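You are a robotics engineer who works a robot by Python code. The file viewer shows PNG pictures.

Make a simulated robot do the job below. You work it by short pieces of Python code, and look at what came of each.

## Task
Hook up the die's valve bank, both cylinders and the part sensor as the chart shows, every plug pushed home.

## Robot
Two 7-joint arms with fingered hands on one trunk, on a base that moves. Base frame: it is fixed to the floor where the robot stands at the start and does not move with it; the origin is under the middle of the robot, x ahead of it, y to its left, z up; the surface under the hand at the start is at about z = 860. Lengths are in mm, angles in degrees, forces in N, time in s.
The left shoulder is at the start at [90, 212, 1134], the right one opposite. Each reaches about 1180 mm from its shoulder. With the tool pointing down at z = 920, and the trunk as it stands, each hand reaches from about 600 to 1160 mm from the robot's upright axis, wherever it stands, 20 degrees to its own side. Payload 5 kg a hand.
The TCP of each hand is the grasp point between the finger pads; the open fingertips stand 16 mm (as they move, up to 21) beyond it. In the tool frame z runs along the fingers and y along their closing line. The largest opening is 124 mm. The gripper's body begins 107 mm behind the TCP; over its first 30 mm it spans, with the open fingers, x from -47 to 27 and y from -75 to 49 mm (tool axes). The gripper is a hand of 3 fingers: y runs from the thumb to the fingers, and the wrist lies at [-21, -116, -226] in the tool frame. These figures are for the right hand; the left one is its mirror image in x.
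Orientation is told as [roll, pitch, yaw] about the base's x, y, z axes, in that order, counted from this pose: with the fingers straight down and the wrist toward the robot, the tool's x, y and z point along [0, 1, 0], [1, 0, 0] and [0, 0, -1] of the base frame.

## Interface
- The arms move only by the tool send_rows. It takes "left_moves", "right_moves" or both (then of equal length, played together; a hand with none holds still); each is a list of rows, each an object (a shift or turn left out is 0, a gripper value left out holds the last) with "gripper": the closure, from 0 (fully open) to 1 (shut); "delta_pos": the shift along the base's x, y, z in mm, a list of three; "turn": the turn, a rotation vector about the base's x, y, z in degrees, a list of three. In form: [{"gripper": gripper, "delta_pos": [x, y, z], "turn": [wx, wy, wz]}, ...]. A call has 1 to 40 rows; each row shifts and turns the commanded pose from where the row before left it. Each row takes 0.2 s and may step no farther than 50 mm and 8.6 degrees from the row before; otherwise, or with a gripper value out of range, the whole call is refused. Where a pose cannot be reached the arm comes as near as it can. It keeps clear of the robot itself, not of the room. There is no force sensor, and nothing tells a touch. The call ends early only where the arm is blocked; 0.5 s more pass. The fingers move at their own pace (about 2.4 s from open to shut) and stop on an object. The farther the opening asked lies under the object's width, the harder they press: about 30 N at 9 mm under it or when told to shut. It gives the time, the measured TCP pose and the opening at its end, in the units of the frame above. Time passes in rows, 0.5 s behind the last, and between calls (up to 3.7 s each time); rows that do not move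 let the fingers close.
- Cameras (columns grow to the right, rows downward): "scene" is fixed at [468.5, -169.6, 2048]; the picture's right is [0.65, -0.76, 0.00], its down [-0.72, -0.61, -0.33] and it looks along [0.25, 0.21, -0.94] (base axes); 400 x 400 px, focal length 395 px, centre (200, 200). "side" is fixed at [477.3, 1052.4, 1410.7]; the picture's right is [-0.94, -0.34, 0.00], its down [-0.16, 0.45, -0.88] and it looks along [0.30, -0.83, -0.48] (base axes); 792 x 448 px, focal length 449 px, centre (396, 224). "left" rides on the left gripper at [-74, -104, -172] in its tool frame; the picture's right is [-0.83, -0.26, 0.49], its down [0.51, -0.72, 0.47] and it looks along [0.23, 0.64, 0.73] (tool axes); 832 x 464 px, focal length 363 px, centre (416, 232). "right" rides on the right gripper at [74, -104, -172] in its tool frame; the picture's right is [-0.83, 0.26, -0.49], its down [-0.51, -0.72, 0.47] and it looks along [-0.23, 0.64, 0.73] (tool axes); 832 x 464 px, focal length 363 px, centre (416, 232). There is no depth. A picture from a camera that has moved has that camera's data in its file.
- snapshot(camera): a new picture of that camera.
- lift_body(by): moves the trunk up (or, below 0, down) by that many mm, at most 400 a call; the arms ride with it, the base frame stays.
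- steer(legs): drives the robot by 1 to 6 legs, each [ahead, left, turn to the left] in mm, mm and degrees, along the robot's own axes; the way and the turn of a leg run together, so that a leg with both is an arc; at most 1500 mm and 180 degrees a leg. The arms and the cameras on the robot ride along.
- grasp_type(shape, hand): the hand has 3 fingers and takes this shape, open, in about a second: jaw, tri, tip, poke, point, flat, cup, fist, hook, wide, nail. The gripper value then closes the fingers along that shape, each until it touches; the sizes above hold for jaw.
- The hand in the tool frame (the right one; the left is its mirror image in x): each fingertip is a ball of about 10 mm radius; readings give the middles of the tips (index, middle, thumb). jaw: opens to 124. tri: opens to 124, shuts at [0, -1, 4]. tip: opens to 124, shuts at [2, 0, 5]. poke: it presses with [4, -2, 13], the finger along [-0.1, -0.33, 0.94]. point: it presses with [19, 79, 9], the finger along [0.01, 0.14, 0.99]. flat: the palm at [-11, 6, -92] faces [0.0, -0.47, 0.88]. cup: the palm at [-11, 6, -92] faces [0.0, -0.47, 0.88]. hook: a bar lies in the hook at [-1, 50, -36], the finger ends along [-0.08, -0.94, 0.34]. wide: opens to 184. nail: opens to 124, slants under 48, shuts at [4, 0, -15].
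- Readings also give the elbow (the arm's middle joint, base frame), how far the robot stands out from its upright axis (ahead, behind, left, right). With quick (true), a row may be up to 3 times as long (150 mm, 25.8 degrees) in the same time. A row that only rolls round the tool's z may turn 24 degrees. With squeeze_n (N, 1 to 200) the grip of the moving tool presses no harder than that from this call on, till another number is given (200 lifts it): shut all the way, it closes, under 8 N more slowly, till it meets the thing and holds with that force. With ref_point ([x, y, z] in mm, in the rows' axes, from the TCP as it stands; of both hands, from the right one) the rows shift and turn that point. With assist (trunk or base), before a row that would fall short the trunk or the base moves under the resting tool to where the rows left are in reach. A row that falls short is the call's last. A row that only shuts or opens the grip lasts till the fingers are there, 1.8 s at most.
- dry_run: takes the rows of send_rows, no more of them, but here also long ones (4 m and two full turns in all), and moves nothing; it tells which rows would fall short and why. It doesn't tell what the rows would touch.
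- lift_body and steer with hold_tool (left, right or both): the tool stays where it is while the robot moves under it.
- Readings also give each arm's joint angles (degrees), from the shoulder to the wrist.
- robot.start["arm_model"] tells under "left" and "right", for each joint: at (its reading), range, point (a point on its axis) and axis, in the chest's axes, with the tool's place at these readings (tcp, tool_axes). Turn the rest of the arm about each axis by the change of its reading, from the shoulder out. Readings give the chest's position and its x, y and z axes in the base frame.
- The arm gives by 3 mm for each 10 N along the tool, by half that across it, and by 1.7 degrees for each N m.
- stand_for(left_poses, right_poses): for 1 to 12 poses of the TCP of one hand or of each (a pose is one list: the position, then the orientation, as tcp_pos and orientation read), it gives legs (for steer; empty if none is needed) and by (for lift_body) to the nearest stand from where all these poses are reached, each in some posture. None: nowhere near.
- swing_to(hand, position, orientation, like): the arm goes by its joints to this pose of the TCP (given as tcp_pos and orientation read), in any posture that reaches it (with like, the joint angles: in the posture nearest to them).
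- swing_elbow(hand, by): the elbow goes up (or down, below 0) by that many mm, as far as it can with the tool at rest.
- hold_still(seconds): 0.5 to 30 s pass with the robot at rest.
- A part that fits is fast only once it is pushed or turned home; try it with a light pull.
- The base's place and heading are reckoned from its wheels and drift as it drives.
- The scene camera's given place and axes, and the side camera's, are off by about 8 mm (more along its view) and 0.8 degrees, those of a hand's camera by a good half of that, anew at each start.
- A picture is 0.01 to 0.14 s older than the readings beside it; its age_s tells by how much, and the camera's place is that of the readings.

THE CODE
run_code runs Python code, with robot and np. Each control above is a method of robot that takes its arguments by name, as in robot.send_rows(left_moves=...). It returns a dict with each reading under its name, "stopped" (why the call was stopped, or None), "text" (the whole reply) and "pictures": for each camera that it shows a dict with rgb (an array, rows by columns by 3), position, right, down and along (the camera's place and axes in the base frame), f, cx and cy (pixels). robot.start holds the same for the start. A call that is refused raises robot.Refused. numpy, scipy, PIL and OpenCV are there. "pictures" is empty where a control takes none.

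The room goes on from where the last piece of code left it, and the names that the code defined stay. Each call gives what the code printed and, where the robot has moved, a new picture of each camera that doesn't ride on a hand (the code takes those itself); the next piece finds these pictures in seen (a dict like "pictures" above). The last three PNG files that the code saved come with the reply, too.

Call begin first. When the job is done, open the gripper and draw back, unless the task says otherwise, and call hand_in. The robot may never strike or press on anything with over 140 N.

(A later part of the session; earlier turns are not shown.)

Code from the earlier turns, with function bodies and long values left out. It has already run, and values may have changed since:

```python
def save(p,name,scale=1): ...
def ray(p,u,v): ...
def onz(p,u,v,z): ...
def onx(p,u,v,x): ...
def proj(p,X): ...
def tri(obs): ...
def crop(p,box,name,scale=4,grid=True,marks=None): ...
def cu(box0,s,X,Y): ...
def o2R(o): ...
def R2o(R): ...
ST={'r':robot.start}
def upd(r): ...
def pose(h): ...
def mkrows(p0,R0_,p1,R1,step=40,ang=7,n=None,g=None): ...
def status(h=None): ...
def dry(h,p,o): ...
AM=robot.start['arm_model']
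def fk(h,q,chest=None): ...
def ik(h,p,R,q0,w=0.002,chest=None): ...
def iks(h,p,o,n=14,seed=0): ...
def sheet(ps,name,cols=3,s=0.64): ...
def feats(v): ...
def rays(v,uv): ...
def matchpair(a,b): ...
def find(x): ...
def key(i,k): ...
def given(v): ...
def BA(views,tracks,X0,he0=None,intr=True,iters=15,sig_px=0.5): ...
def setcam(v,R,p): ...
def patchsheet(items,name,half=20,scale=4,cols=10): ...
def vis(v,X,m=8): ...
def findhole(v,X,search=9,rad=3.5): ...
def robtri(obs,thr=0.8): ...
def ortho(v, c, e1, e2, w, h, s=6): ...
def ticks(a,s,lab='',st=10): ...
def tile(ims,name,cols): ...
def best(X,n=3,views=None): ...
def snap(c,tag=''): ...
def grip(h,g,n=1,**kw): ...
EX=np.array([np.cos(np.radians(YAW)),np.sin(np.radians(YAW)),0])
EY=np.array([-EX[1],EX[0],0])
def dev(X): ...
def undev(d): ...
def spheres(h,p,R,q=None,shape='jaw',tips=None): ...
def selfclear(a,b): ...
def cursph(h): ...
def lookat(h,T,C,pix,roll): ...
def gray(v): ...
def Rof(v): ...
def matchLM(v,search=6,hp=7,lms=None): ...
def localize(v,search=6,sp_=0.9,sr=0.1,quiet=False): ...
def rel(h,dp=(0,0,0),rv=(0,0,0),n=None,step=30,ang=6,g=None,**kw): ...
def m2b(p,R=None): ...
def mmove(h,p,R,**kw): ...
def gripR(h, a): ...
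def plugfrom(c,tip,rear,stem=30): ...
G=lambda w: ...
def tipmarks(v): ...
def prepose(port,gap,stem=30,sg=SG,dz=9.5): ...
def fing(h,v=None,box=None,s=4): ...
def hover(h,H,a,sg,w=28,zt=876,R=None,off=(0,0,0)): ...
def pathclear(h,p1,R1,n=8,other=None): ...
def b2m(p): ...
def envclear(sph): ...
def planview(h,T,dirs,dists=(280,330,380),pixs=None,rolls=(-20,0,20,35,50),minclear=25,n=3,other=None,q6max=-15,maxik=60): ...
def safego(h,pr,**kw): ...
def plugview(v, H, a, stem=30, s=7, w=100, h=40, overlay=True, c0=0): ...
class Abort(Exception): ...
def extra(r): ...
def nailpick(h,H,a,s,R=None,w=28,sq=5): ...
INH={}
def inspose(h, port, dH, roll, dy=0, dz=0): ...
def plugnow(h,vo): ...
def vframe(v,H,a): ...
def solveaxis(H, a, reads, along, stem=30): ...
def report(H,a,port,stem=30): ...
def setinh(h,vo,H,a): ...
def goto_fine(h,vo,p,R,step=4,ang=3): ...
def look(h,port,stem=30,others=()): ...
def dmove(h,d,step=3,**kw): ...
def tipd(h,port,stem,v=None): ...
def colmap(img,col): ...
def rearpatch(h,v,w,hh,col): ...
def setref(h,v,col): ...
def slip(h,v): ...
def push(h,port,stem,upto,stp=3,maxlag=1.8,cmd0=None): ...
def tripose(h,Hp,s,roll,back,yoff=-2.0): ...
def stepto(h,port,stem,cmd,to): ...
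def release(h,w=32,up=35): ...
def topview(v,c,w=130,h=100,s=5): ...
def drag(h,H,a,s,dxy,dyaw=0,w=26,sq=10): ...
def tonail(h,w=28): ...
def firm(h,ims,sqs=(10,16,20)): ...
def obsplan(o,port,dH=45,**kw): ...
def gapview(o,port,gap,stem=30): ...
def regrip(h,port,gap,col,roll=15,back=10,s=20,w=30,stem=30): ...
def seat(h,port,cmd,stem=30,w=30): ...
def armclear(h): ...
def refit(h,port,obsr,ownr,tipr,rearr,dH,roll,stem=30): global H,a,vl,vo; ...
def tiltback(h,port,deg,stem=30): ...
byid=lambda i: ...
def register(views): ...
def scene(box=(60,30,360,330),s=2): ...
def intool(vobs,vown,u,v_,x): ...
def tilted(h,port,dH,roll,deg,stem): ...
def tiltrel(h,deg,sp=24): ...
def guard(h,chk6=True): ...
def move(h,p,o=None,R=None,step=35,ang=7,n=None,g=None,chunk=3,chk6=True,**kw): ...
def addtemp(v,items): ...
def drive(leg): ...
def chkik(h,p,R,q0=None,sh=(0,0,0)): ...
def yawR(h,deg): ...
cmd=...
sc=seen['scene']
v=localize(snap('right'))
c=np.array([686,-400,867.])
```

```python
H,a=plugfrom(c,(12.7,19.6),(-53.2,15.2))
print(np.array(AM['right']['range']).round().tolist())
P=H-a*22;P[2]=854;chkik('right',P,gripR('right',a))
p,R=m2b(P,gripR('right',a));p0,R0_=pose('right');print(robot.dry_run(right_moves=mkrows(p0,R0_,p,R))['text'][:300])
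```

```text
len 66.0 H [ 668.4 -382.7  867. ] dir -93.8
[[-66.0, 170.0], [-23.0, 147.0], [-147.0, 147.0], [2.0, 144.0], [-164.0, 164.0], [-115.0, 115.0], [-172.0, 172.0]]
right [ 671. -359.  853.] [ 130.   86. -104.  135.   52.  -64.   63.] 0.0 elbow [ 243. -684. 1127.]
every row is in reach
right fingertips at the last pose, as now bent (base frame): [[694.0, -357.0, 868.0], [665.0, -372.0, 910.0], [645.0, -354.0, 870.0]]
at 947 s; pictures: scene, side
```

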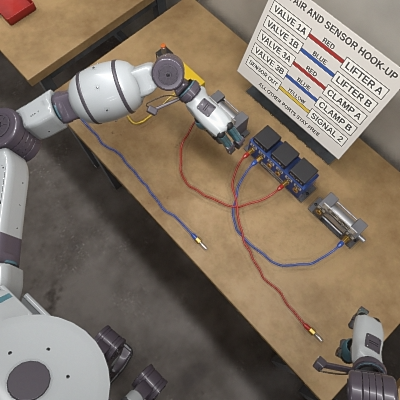

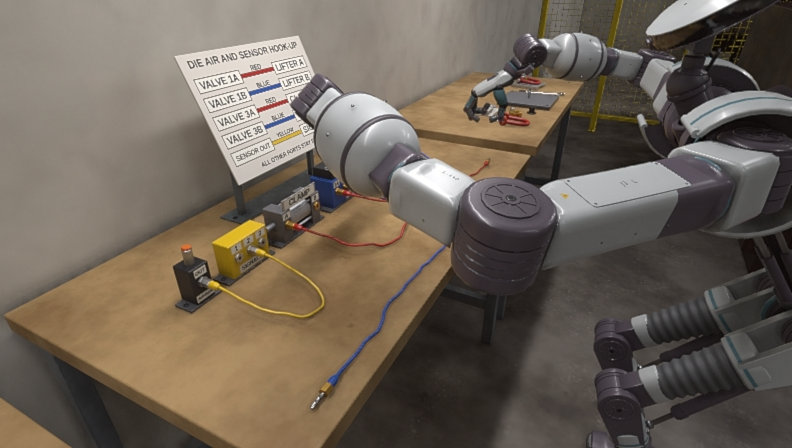

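```python
def firm2(h,ims,sqs=(10,16,20)):
    for s in sqs:
        grip(h,1,2,squeeze_n=s);upd(robot.hold_still(seconds=1));print(s,ST['r'][h+'_gripper_width'],ST['r'][h+'_fingertips'])
    ims.append(fing(h));tile(ims,'a.png',4)
ims=nailpick('right',H,a,22);firm2('right',ims);status('right')
```

```text
loc 526 right n 0 med 0 corr [0.0, 0.0, 0.0, 0.0, 0.0, 0.0]
hover [-2.3  0.7 20.7] [ 0.1 -0.1  0. ] 29.2
last [-0.8  1.1 -5.6]
 t 951.0 tcp [ 671.  -364.4  855.4] read [671.6, -361.5, 854.2] w 29.6 [[3.7, 24.5, -15.1], [-12.6, -4.0, -56.9], [3.1, -24.8, -17.7]]
 t 952.9 tcp [ 671.  -364.1  855.7] read [671.5, -361.7, 855.0] w 12.7 [[6.6, 14.8, -14.8], [-12.6, -5.2, -66.9], [2.6, -17.6, -17.7]]
 t 954.0 tcp [ 669.7 -364.   866.7] read [670.4, -363.1, 865.7] w 10.5 [[6.3, 14.3, -14.3], [-13.7, -3.7, -69.0], [2.6, -17.6, -17.7]]
10 8.6 [[6.3, 13.9, -14.5], [-13.0, -3.9, -68.8], [3.5, -16.7, -16.8]]
16 6.7 [[6.3, 11.7, -14.0], [-13.5, -3.1, -70.7], [2.3, -15.8, -15.2]]
20 6.0 [[6.2, 11.5, -13.4], [-13.5, -3.1, -70.7], [2.6, -16.1, -15.2]]
 t 959.1 tcp [ 669.7 -364.1  866.7] read [670.4, -363.1, 865.8] w 6.0 [[6.2, 11.5, -13.4], [-13.5, -3.1, -70.7], [2.6, -16.1, -15.2]]
right [670.4, -363.1, 865.8] [-0.1, 0.6, -3.9] w 6.0 q [128.2, 86.0, -99.9, 134.9, 54.6, -65.3, 61.0] elbow [238.3, -686.5, 1132.0]
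t 959.1 base [84.9, 0.2, -0.0] chest [155.2, 1.8, 1139.4]
at 959 s; pictures: scene, side, a.png
```

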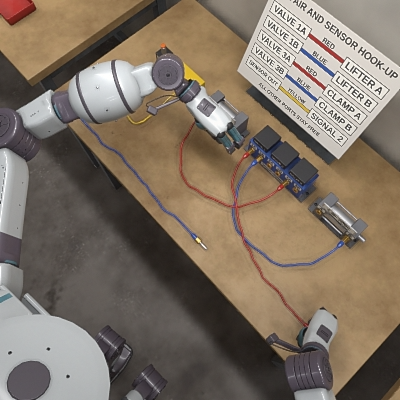

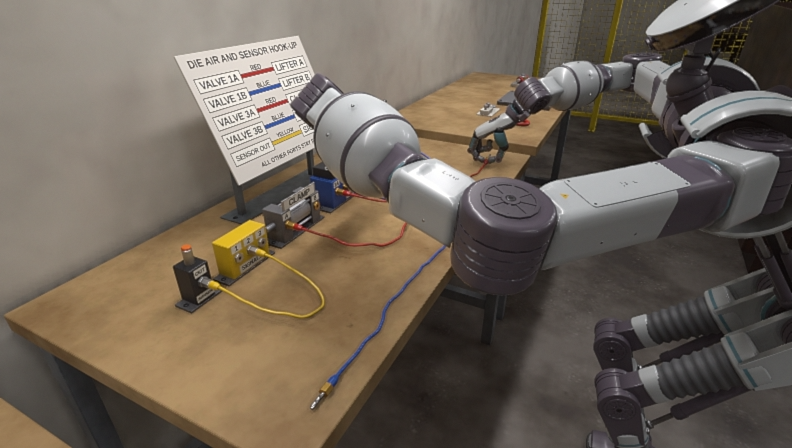

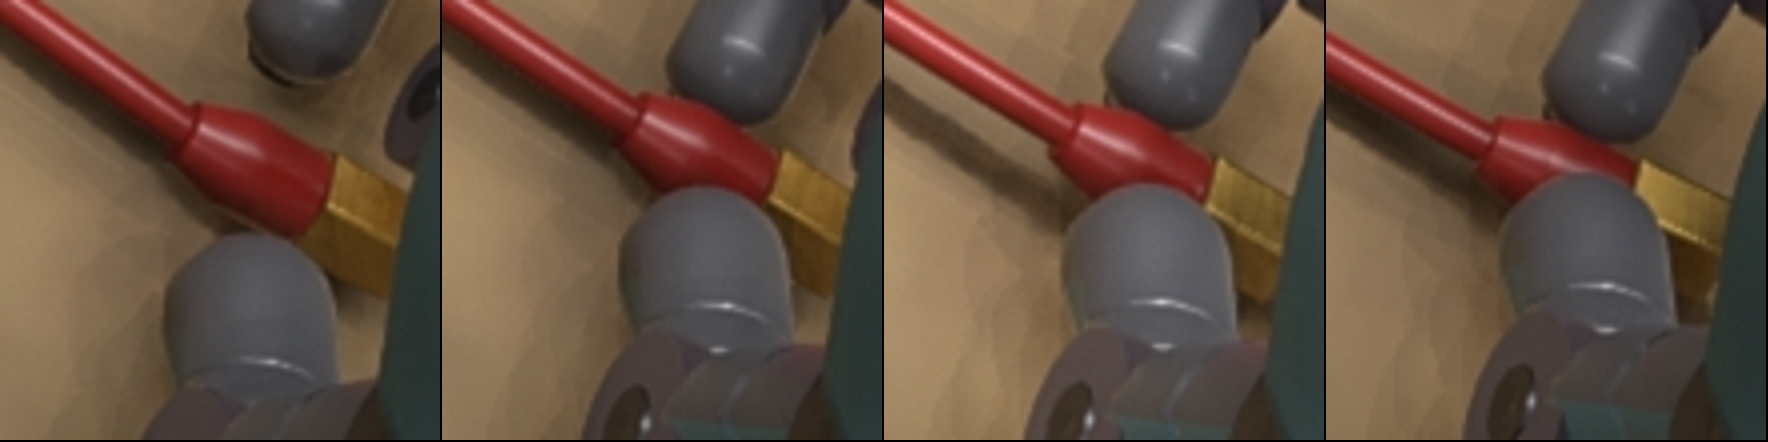

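```python
INH['right']=(np.array([-17.5,-2.3,-11.2]),np.array([-0.982,0,-0.19]))
mmove('right',np.array([678,-358,895.]),yawR('right',-88),step=9,ang=4.5)
mmove('right',np.array([735,-330,912.]),yawR('right',-66),step=9,ang=4.5)
i1=fing('right')
mmove('right',np.array([800,-265,920.]),yawR('right',-40),step=9,ang=4.5)
i2=fing('right');tile([i1,i2],'a.png',2);status('right')
```

```text
t 962.9 tcp [ 734.6 -332.1  910.9] read [735.4, -329.9, 910.5] w 6.0 [[6.2, 11.5, -13.4], [-13.5, -3.1, -70.7], [2.6, -16.1, -15.2]]
 t 966.5 tcp [ 800.9 -263.8  919.4] read [801.2, -261.0, 918.2] w 6.0 [[6.2, 11.5, -13.4], [-13.5, -3.1, -70.7], [2.6, -16.1, -15.2]]
right [801.2, -261.0, 918.2] [-0.1, 0.2, 50.2] w 6.0 q [126.4, 66.7, -91.7, 109.0, 96.9, -53.9, -9.7] elbow [389.5, -635.6, 1143.8]
t 966.5 base [84.9, 0.2, -0.0] chest [155.0, 1.5, 1144.9]
at 966 s; pictures: scene, side, a.png
```

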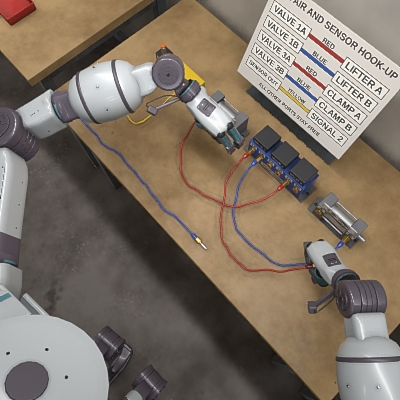

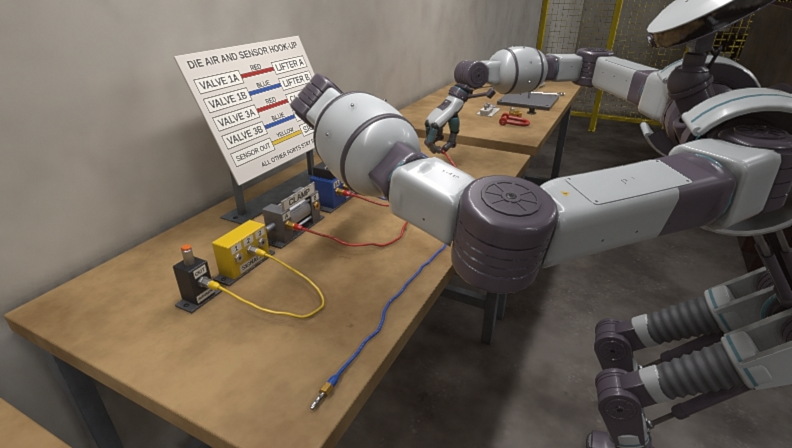

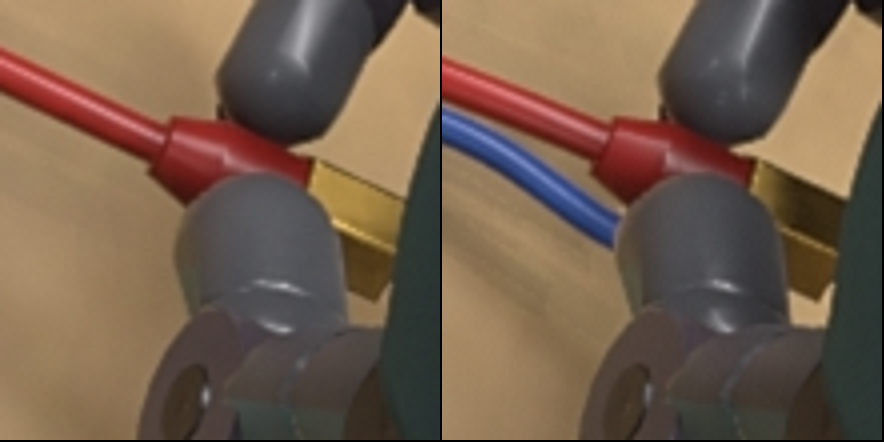

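```python
mmove('right',np.array([835,-205,920.]),yawR('right',-18),step=9,ang=4.5)
p,R=inspose('right','lA',85,22)
mmove('right',p+[0,0,8],R,step=8,ang=4)
mmove('right',*inspose('right','lA',52,22),step=8,ang=4)
fing('right');status('right');print(armclear('right'))
grip('left',G(20),1)
c1=obsplan('left','lA',dirs=[(65,35),(70,35),(70,30),(65,30),(75,35)],dists=(330,360))
```

```text
t 973.3 tcp [ 877.7 -175.9  901.9] read [877.6, -173.3, 901.8] w 6.0 [[6.2, 11.5, -13.4], [-13.5, -3.1, -70.7], [2.6, -16.1, -15.2]]
right [877.6, -173.3, 901.8] [11.0, -21.5, 82.5] w 6.0 q [110.1, 48.0, -77.2, 76.8, 137.3, -68.9, -64.2] elbow [505.7, -540.4, 1063.3]
t 973.3 base [84.9, 0.2, -0.0] chest [155.1, 2.9, 1148.4]
[98, 100, 84, 17, 123, 97, 115, 102, 117, 238]
0 (70, 35, 330, (600, 300), 30) [ 963.  -87. 1044.] [ 20. -34. -94.] [116.  31. -74.  79. 130. -41. -68.] [51. 63.] path (50, 63, np.float64(0.0))
1 (75, 35, 330, (600, 300), 30) [ 971.  -93. 1044.] [ 20. -34. -99.] [115.  27. -72.  73. 134. -48. -74.] [51. 63.] path (50, 63, np.float64(0.0))
2 (75, 35, 330, (600, 300), 20) [ 980.  -83. 1032.] [ 10. -36. -88.] [115.  28. -74.  72. 134. -45. -66.] [39. 72.] path (39, 72, np.float64(0.0))
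3 (75, 35, 330, (600, 300), 10) [ 986.  -73. 1018.] [ -0. -36. -76.] [116.  29. -77.  72. 135. -42. -57.] [25. 82.] path (25, 82, np.float64(0.0))
at 974 s; pictures: scene, side
```

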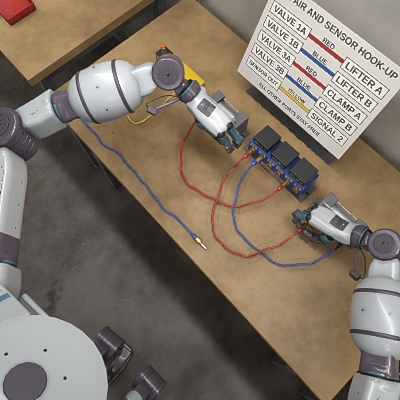

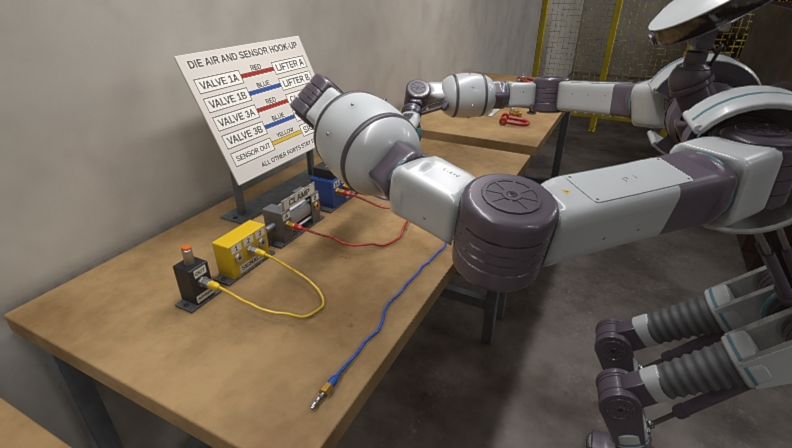

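```python
p,R=c1[1]
print(safego('left',(p+EY*15,R)))
vl,vo,H,a=look('right','lA');save(vl,'b.png');status()
```

```text
True
loc 535 left n 42 med 0.38 corr [0.04, 0.08, 0.02, 0.23, 0.68, -0.54]
loc 536 right n 26 med 0.24 corr [-0.05, 0.03, 0.04, -0.11, -0.42, -1.37]
tip rel. port (d,left,up) [-23.18, -0.62, -0.2] yaw -0.2 pitch-up 0.0
w 6.0
left [973.5, -77.5, 1043.7] [19.3, -34.2, -98.7] w 18.3 q [115.0, 28.3, -72.2, 72.2, 135.1, -49.0, -75.5] elbow [604.4, 409.4, 1086.9]
right [878.0, -173.7, 902.8] [10.9, -21.5, 82.5] w 6.0 q [110.0, 47.9, -77.2, 76.6, 137.3, -68.8, -64.4] elbow [508.1, -541.4, 1064.1]
t 978.1 base [84.9, 0.3, -0.0] chest [153.3, 2.6, 1149.3]
at 978 s; pictures: scene, side, a.png, b.png
```

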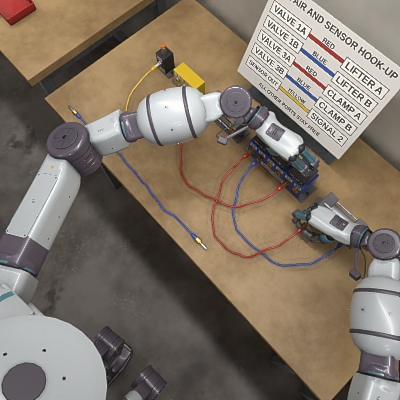

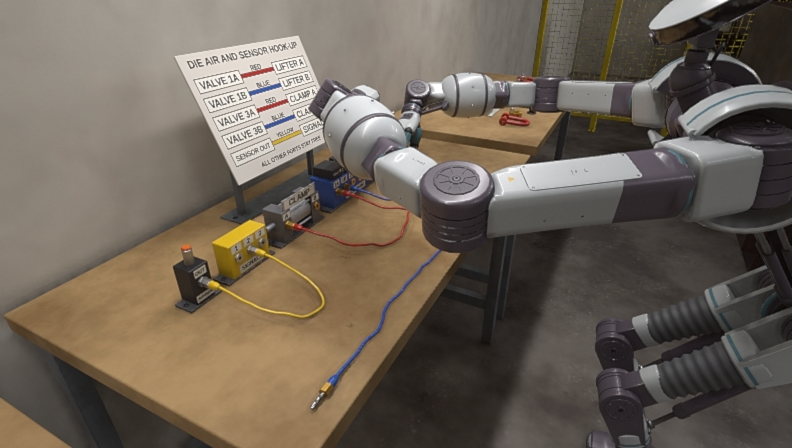

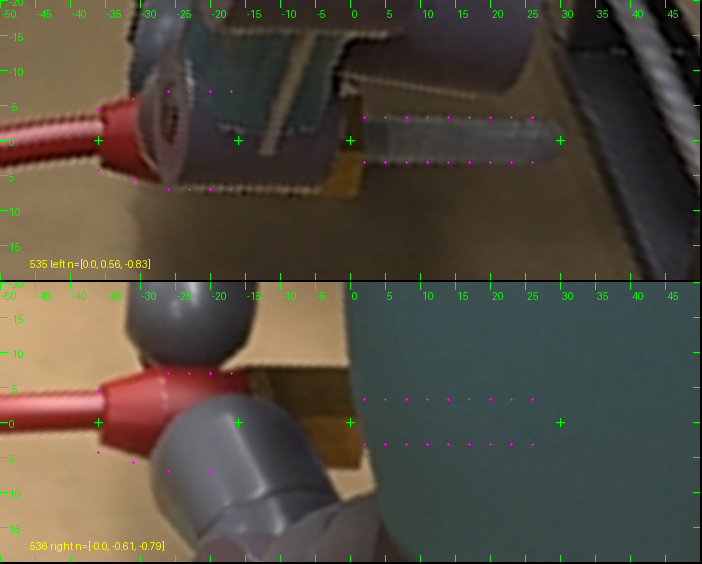

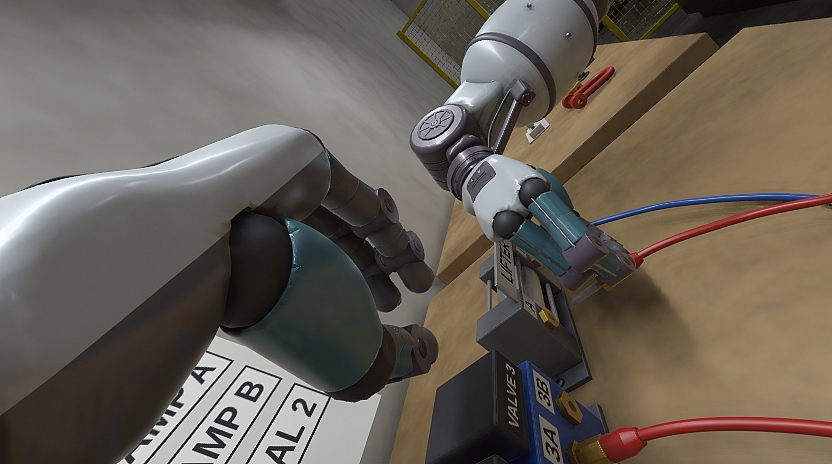

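```python
refit('right','lA',[(-35.5,0.0),(5,-0.05),(26,0.0)],[(-35.7,-1.0),(-2,-0.7)],(30.2,0),(-35.7,-1),37,22)
```

```text
along [0.1 0.3]
tip rel. port (d,left,up) [-22.98, -0.28, 0.06] yaw -0.7 pitch-up -0.3
in hand [-17.67, -1.61, -11.41] [-0.982, -0.009, -0.188]
loc 537 left n 36 med 0.31 corr [0.03, 0.03, 0.09, 0.32, 0.52, -0.36]
loc 538 right n 33 med 0.27 corr [-0.08, 0.11, 0.01, 0.55, 0.56, -0.78]
tip rel. port (d,left,up) [-6.51, 0.45, -0.13] yaw 0.3 pitch-up -0.1
w 6.0
at 979 s; pictures: scene, side, a.png
```

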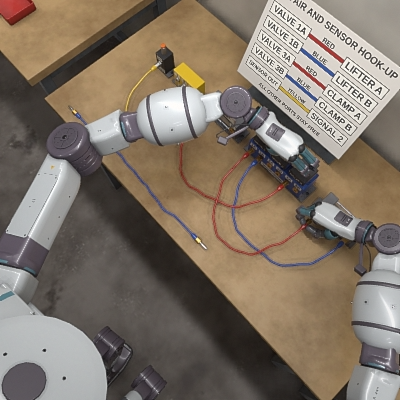

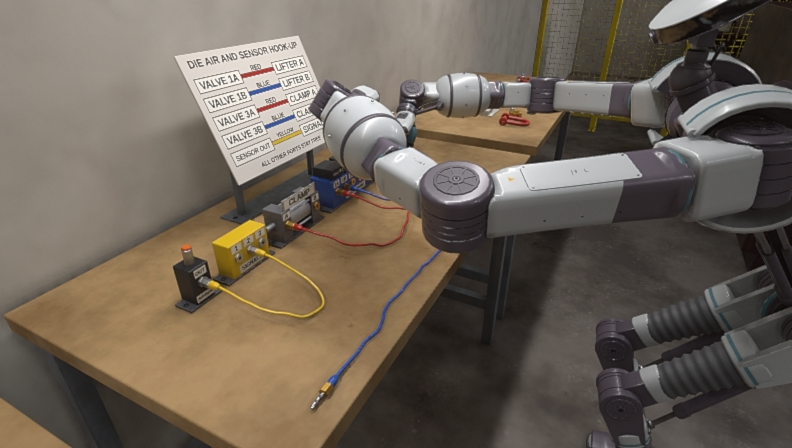

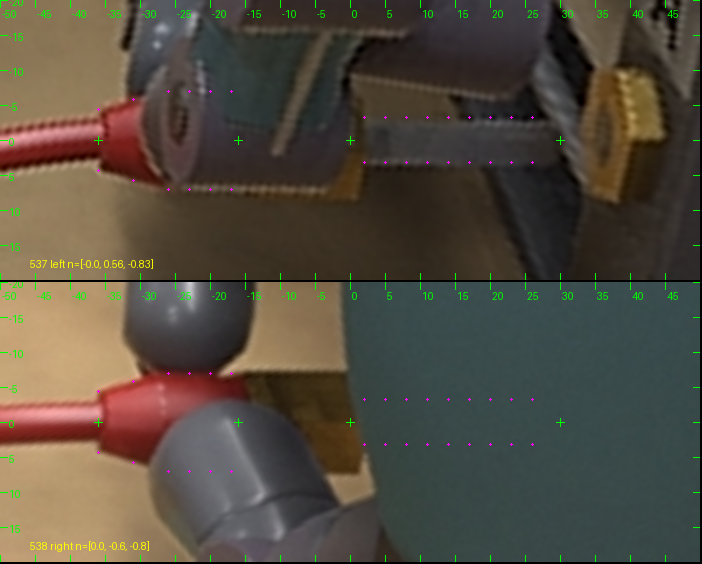

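```python
setref('right',vo,'red')
dmove('right',[3.5,-0.85,0.45])
cmd=push('right','lA',30,12,stp=2.5,maxlag=3.2)
vl,vo,H,a=look('right','lA');crop(vl,(460,150,660,350),'b.png',4,False)
```

```text
cmd -0.4 hand [-0.5, -1.5, 0.5] slip [0.0, -0.1] plug -0.5 w 6.0
cmd 2.1 hand [1.8, -1.3, 0.4] slip [0.0, -0.1] plug 1.8 w 6.0
cmd 4.6 hand [4.4, -1.2, 0.5] slip [0.1, 0.0] plug 4.5 w 5.7
cmd 7.1 hand [7.2, -1.3, 0.4] slip [0.1, 0.0] plug 7.3 w 5.7
cmd 9.6 hand [9.6, -0.8, 0.2] slip [0.1, 0.0] plug 9.7 w 5.7
cmd 12.0 hand [10.8, -0.9, 0.5] slip [0.0, 0.0] plug 10.8 w 5.7
loc 546 left n 38 med 0.28 corr [0.01, 0.1, 0.06, 0.31, -0.29, -0.48]
loc 547 right n 41 med 0.22 corr [-0.08, 0.05, -0.01, 0.22, 0.49, -0.72]
tip rel. port (d,left,up) [10.84, -0.87, 0.41] yaw 0.4 pitch-up -0.1
w 5.7
at 984 s; pictures: scene, side, a.png, b.png
```

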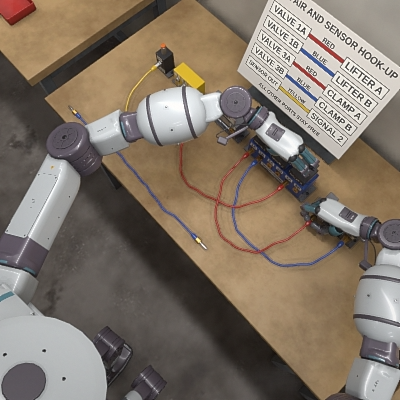

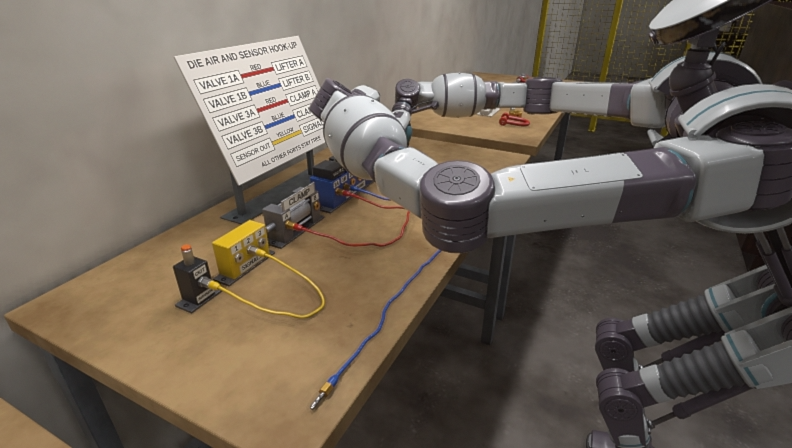

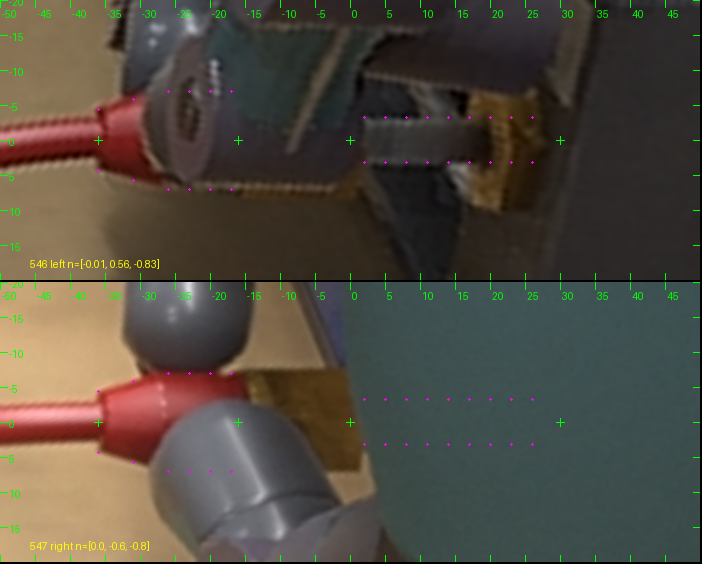

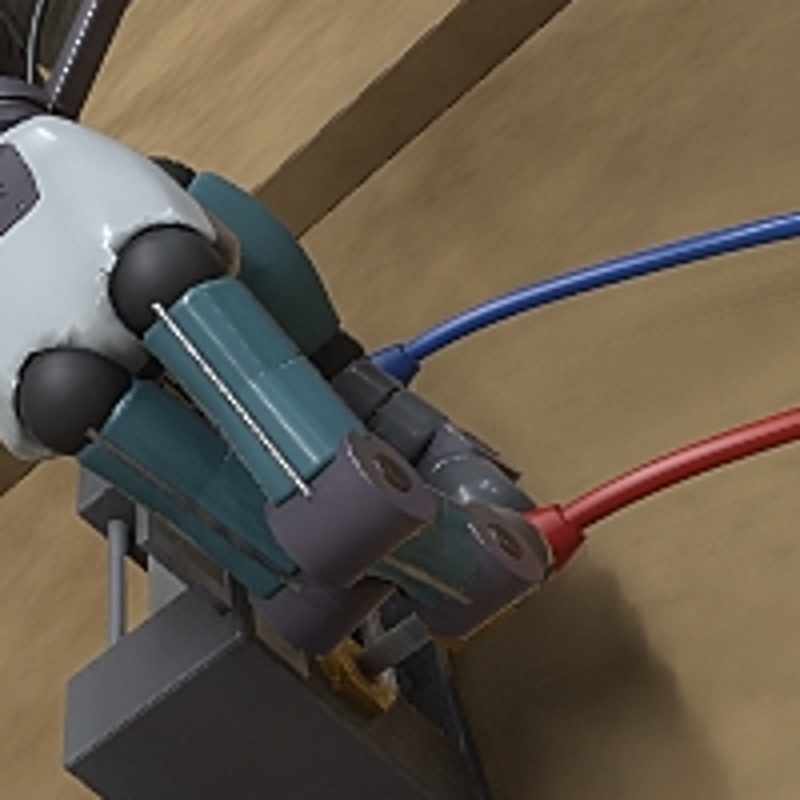

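```python
tiltback('right','lA',5)
vo=localize(snap('right'));setref('right',vo,'red')
cmd=push('right','lA',30,19,stp=2.2,maxlag=3.8)
vl,vo,H,a=look('right','lA');crop(vl,(460,150,660,350),'b.png',4,False)
```

```text
loc 549 right n 31 med 0.35 corr [-0.07, 0.17, 0.02, 0.62, -0.12, -0.79]
cmd 13.9 hand [12.9, -1.3, -0.3] slip [-0.2, 0.0] plug 12.7 w 5.5
cmd 16.1 hand [14.8, -1.1, -0.3] slip [-0.4, 0.0] plug 14.4 w 5.5
cmd 18.3 hand [16.9, -1.1, -0.4] slip [-0.4, 0.1] plug 16.6 w 5.5
cmd 19.0 hand [17.3, -1.1, -0.4] slip [-0.2, -0.1] plug 17.0 w 5.5
loc 555 left n 39 med 0.3 corr [0.03, 0.09, 0.06, 0.62, -0.0, -0.98]
loc 556 right n 36 med 0.21 corr [-0.07, 0.0, -0.05, 0.85, 0.88, -0.22]
tip rel. port (d,left,up) [17.25, -1.06, -0.4] yaw 0.3 pitch-up -0.4
w 5.5
at 988 s; pictures: scene, side, a.png, b.png
```

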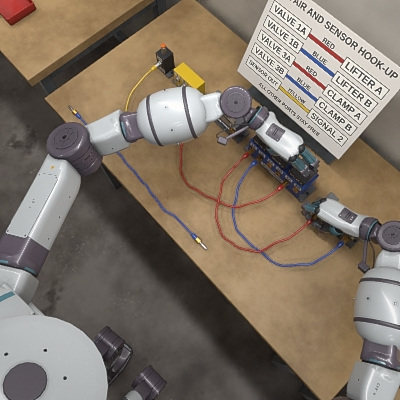

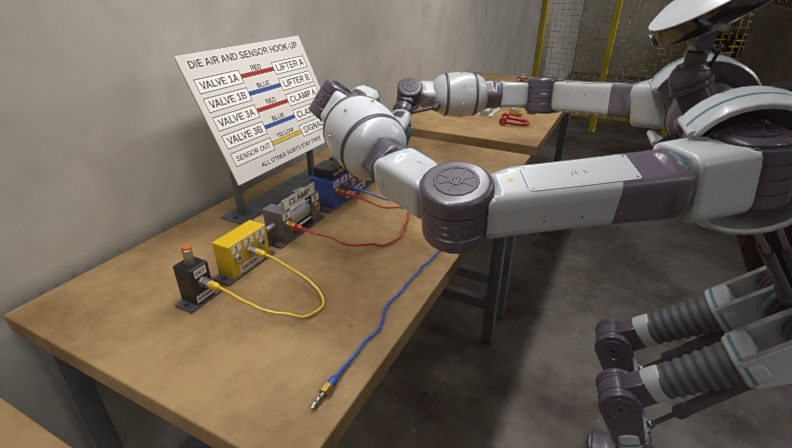

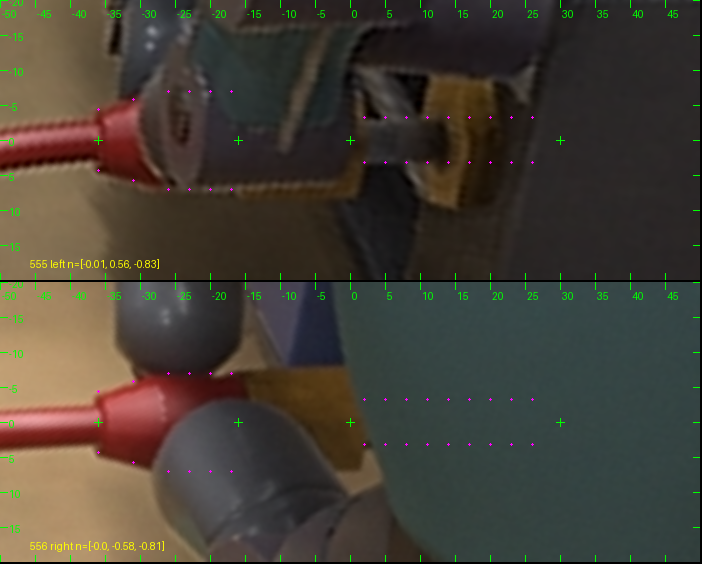

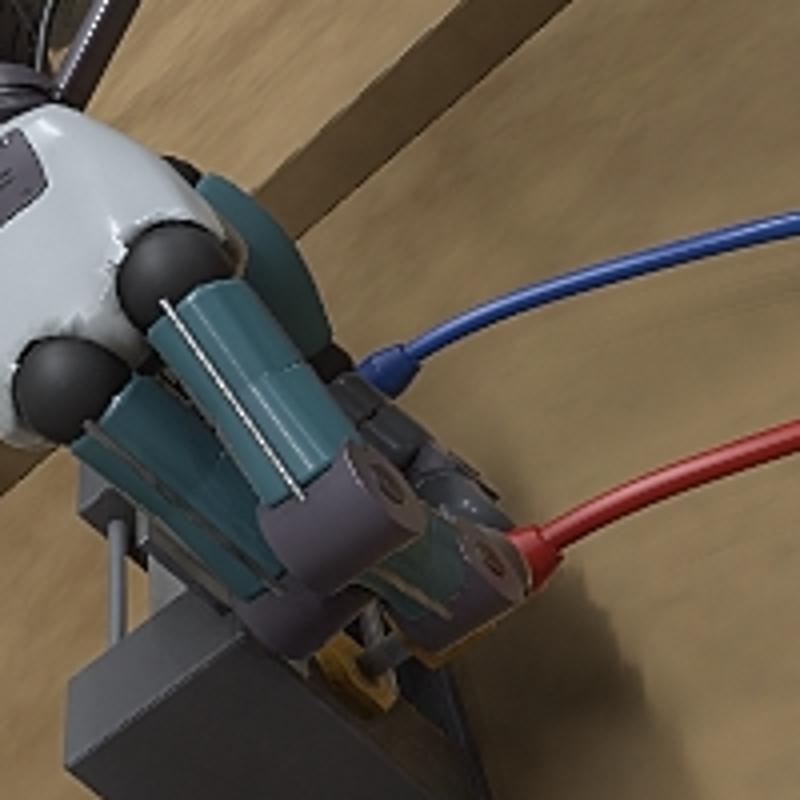

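```python
dmove('right',[-1.7,0.5,0]); grip('right',G(30),2); dmove('right',[-6,0,0]); Rr=pose('right')[1]; rel('right',-Rr[:,2]*40-EX*12,n=4)
rel('left',EY*30+np.array([0,0,5]),n=3)
i0=gapview('left','lA',12.8)
ims=regrip('right','lA',12.8,'red',s=21)
tile([i0]+ims,'a.png',1);status()
```

```text
loc 557 left n 42 med 0.44 corr [0.08, 0.05, 0.08, 1.24, -0.75, -0.41]
loc 561 right n 20 med 0.25 corr [0.0, -0.02, 0.02, 0.3, 0.6, -0.41]
tip rel. port (d,left,up) [17.73, 0.23, -1.0] yaw -0.2 pitch-up 0.1
loc 562 right n 23 med 0.22 corr [-0.03, -0.02, -0.03, 0.28, 0.92, -0.36]
tip rel. port (d,left,up) [17.69, 0.24, -0.45] yaw -0.2 pitch-up 0.2
11.0 [[12.1, 11.2, 5.5], [-12.0, 13.3, 4.1], [-0.3, -18.5, 2.7]]
left [976.3, -47.1, 1048.3] [19.4, -34.2, -98.7] w 18.3 q [114.7, 30.2, -70.0, 72.1, 134.9, -51.7, -75.7] elbow [598.8, 427.6, 1080.0]
right [915.0, -183.3, 912.0] [-10.1, -15.0, 82.4] w 11.0 q [113.1, 52.0, -78.5, 86.7, 121.5, -53.4, -63.0] elbow [489.3, -564.2, 1084.6]
t 1003.5 base [84.9, 0.2, -0.0] chest [153.7, 1.9, 1147.2]
at 1004 s; pictures: scene, side, a.png
```

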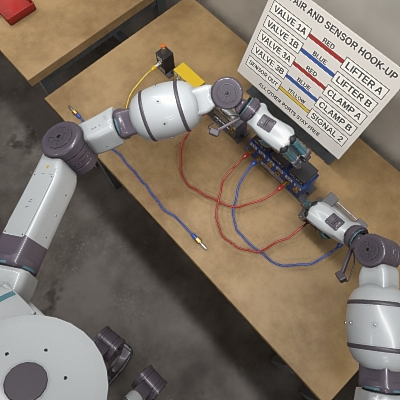

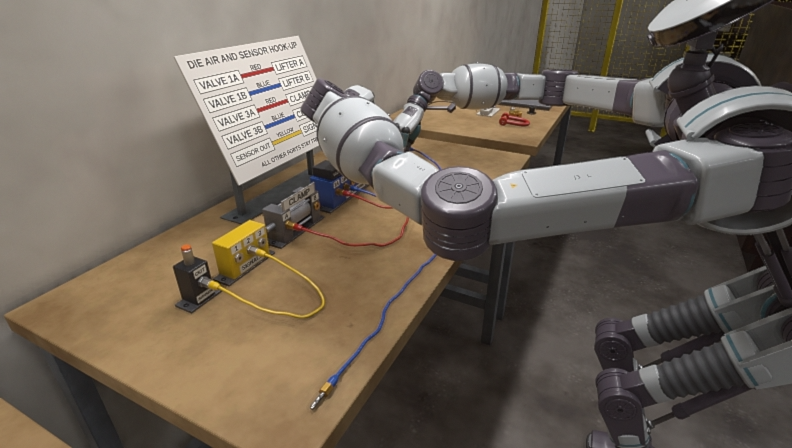

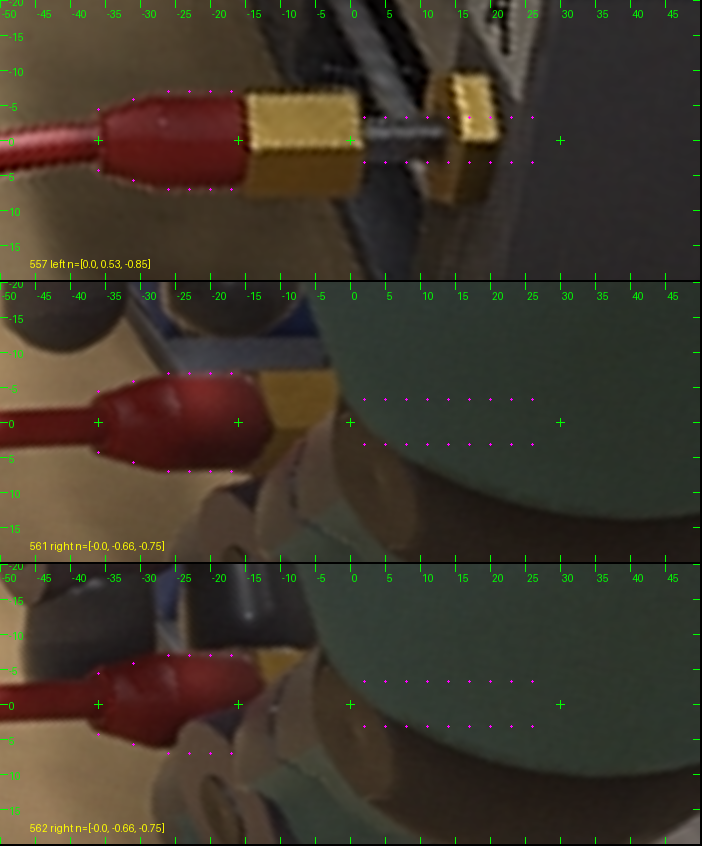

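```python
r=grip('right',1,3,squeeze_n=38);upd(robot.hold_still(seconds=1));print(ST['r']['right_gripper_width'],ST['r']['right_fingertips'])
vo=localize(snap('right'));setref('right',vo,'red')
cmd=push('right','lA',30,38,stp=2,maxlag=9)
vl,vo,H,a=look('right','lA')
```

```text
10.3 [[12.1, 11.2, 5.5], [-11.4, 12.3, 4.2], [-0.3, -18.5, 2.7]]
loc 563 right n 26 med 0.23 corr [-0.03, -0.05, 0.04, -0.31, 0.05, -0.66]
cmd 19.4 hand [18.5, 1.1, -0.7] slip [-0.1, 0.1] plug 18.4 w 9.7
cmd 21.4 hand [18.8, 1.7, -0.8] slip [-0.4, 0.1] plug 18.4 w 9.0
cmd 23.4 hand [19.0, 1.6, -0.5] slip [-0.4, 0.1] plug 18.7 w 9.0
cmd 25.4 hand [20.5, 1.7, -0.3] slip [-0.6, 0.2] plug 19.8 w 8.9
cmd 27.4 hand [23.4, 1.4, -0.3] slip [-0.6, 0.2] plug 22.8 w 8.9
cmd 29.4 hand [25.4, 1.3, -0.0] slip [-0.6, 0.4] plug 24.8 w 8.8
cmd 31.4 hand [26.7, 1.3, -0.1] slip [-0.5, 0.2] plug 26.2 w 8.8
cmd 33.4 hand [29.2, 1.2, -0.0] slip [-0.5, 0.4] plug 28.7 w 8.7
cmd 35.4 hand [30.9, 1.3, -0.3] slip [-0.5, 0.4] plug 30.4 w 8.7
cmd 37.4 hand [31.3, 1.4, -0.7] slip [-0.8, 0.5] plug 30.5 w 8.7
cmd 38.0 hand [31.3, 1.5, -0.7] slip [-0.8, 0.5] plug 30.6 w 8.7
loc 576 left n 44 med 0.33 corr [0.04, 0.04, 0.04, 0.9, -0.13, -0.73]
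loc 577 right n 27 med 0.2 corr [-0.11, 0.02, 0.02, 0.75, 0.64, -0.27]
tip rel. port (d,left,up) [31.31, 1.54, -0.65] yaw 0.3 pitch-up -0.3
w 8.7
at 1012 s; pictures: scene, side, a.png
```

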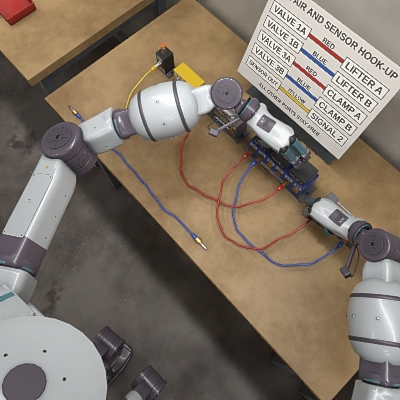

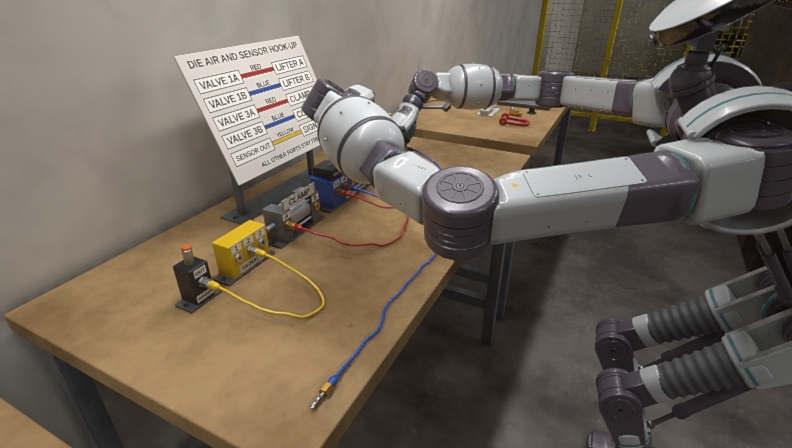

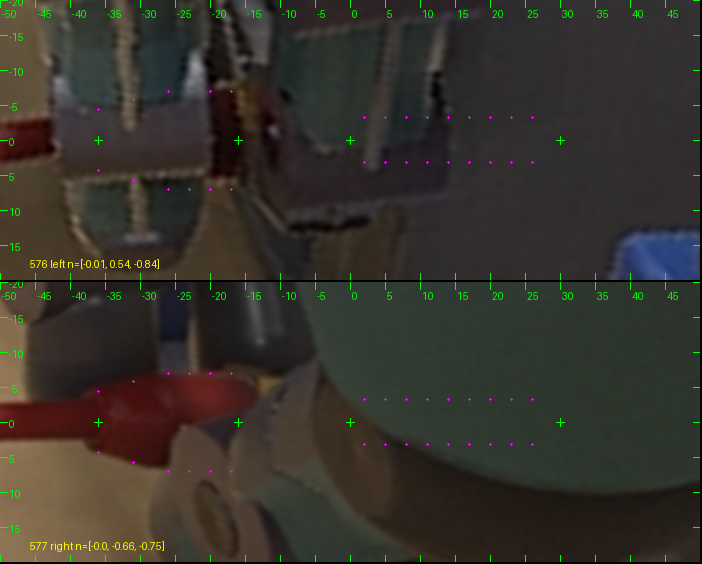

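```python
for to in (28,37.5,31.3): cmd=stepto('right','lA',30,cmd,to)
release('right',30,42)
dmove('right',[-25,-20,20],step=12)
tile([gapview('left','lA',0),gapview('left','v3A',0)],'a.png',1);status()
sc=robot.snapshot(camera='scene')['pictures']['scene']
for u,v_ in [(206,248),(195,236),(71,107),(80,118)]: print(onz(sc,u,v_,867))
crop(sc,(50,90,260,290),'b.png',4,False)
```

```text
cmd 28.0 hand [29.1, 0.1, -0.7] slip [1.5, 0.2] plug 30.6 w 8.5
cmd 37.5 hand [30.8, 1.0, -1.1] slip [-0.5, 0.0] plug 30.3 w 8.7
cmd 31.3 hand [30.4, 1.2, -1.3] slip [0.4, -0.1] plug 30.8 w 9.3
loc 581 left n 47 med 0.4 corr [0.02, 0.02, 0.01, -0.12, 0.16, 0.33]
loc 582 left n 47 med 0.4 corr [0.02, 0.02, 0.01, -0.12, 0.16, 0.33]
left [976.2, -46.7, 1046.7] [19.3, -34.3, -98.8] w 18.3 q [114.6, 30.2, -70.0, 72.1, 134.9, -51.7, -75.7] elbow [599.6, 425.5, 1079.6]
right [887.3, -208.0, 973.4] [-9.9, -15.1, 82.8] w 30.7 q [116.3, 56.3, -76.5, 90.7, 122.6, -57.6, -60.0] elbow [460.3, -588.8, 1106.1]
t 1021.2 base [84.9, 0.2, -0.0] chest [152.7, 0.9, 1147.3]
[675.3 -17.3 867. ]
[681.9  32.6 867. ]
[750.7 656.2 867. ]
[740.7 601.1 867. ]
at 1021 s; pictures: scene, side, a.png, b.png
```

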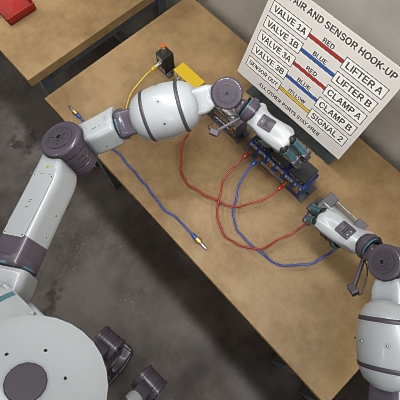

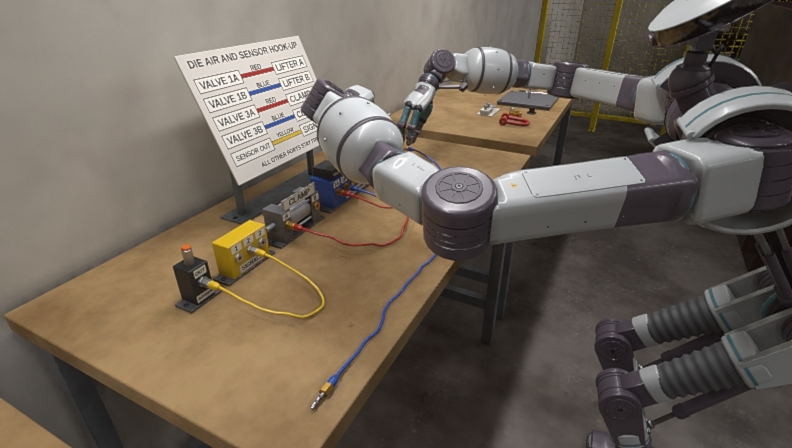

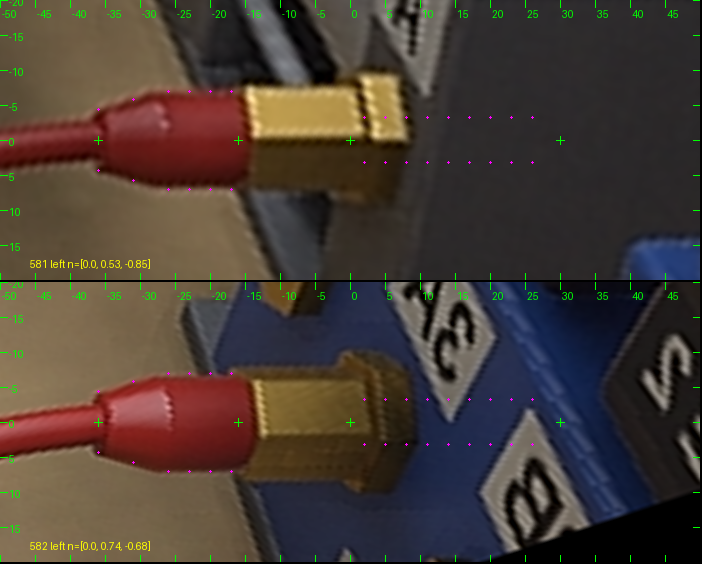

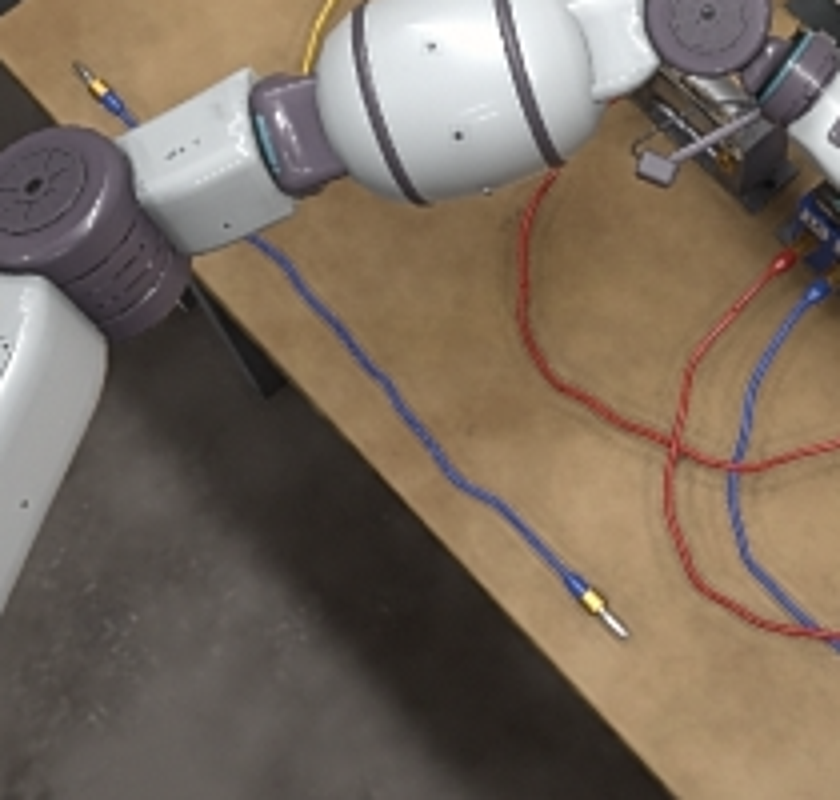

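```python
move('left',[880,250,1050],[10,-15,-85])
P=np.array([665,52,854.])
for sh in [(0,0,0),(-60,0,0),(-100,0,0),(-60,100,0),(-100,150,0),(0,150,0)]:
    print(sh,end=' ');chkik('right',P,yawR('right',-97),[128,80,-100,130,55,-65,60],sh)
status()
```

```text
(0, 0, 0) right [666.  54. 853.] [121.  26. -97. 129.  49. -98. 109.] 0.0 elbow [ 616. -390. 1117.]
(-60, 0, 0) right [666.  54. 853.] [122.  27. -97. 122.  49. -93. 103.] 0.0 elbow [ 554. -394. 1123.]
(-100, 0, 0) right [666.  54. 853.] [123.  27. -97. 117.  49. -90.  99.] 0.0 elbow [ 515. -393. 1126.]
(-60, 100, 0) right [666.  54. 853.] [123.  40. -97. 128.  48. -89.  98.] 0.0 elbow [ 500. -391. 1127.]
(-100, 150, 0) right [666.  54. 853.] [123.  46. -98. 125.  48. -83.  91.] 0.0 elbow [ 431. -377. 1131.]
(0, 150, 0) right [666.  54. 853.] [122.  48. -98. 138.  46. -90.  99.] 0.0 elbow [ 516. -393. 1125.]
left [881.6, 250.3, 1051.2] [10.0, -15.2, -85.0] w 18.3 q [122.0, 57.6, -75.5, 87.2, 127.2, -66.0, -61.8] elbow [456.7, 597.8, 1137.9]
right [888.7, -209.3, 971.6] [-9.8, -15.2, 82.7] w 30.7 q [116.8, 56.3, -77.8, 90.5, 123.3, -57.1, -60.5] elbow [463.6, -589.5, 1112.9]
t 1024.7 base [85.0, 0.2, -0.0] chest [154.4, 1.4, 1149.4]
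at 1025 s; pictures: scene, side
```

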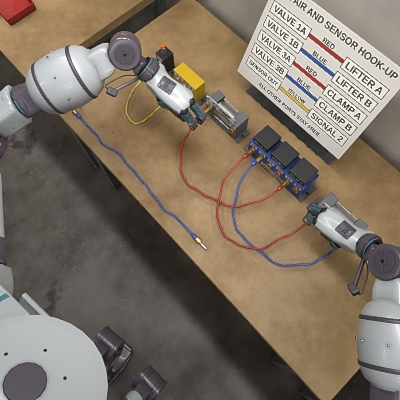

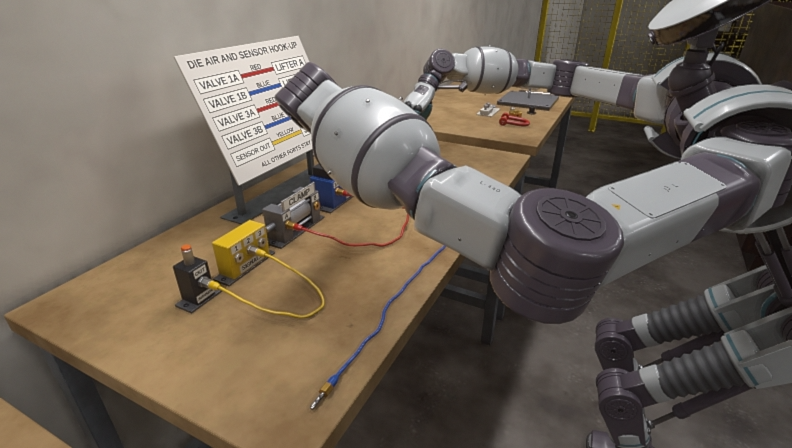

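```python
move('left',[880,330,1060],[10,-15,-85])
move('right',[820,-150,1010],[0,0,55])
print(pathclear('right',np.array([690,20,985.]),o2R([0,0,5])))
print(safego('right',(np.array([690,20,985.]),o2R([0,0,5]))))
tonail('right')
v=localize(snap('right'));c=np.array([668,45,867.]);tile([topview(v,c,160,150,5)],'a.png',1);save(v,'b.png');status('right')
```

```text
(94, 263, np.float64(0.0), array([138.,  35., -94., 129.,  64., -86.,  91.]))
True
loc 583 right n 126 med 0.13 corr [0.09, 0.06, -0.09, -0.02, 0.23, -0.51]
right [689.4, 17.8, 985.8] [0.0, 0.2, 5.0] w 28.4 q [139.4, 34.9, -94.9, 129.7, 65.5, -85.3, 92.1] elbow [569.8, -456.5, 1242.3]
t 1034.7 base [84.9, 0.2, -0.0] chest [154.3, 1.6, 1144.3]
at 1035 s; pictures: scene, side, a.png, b.png
```

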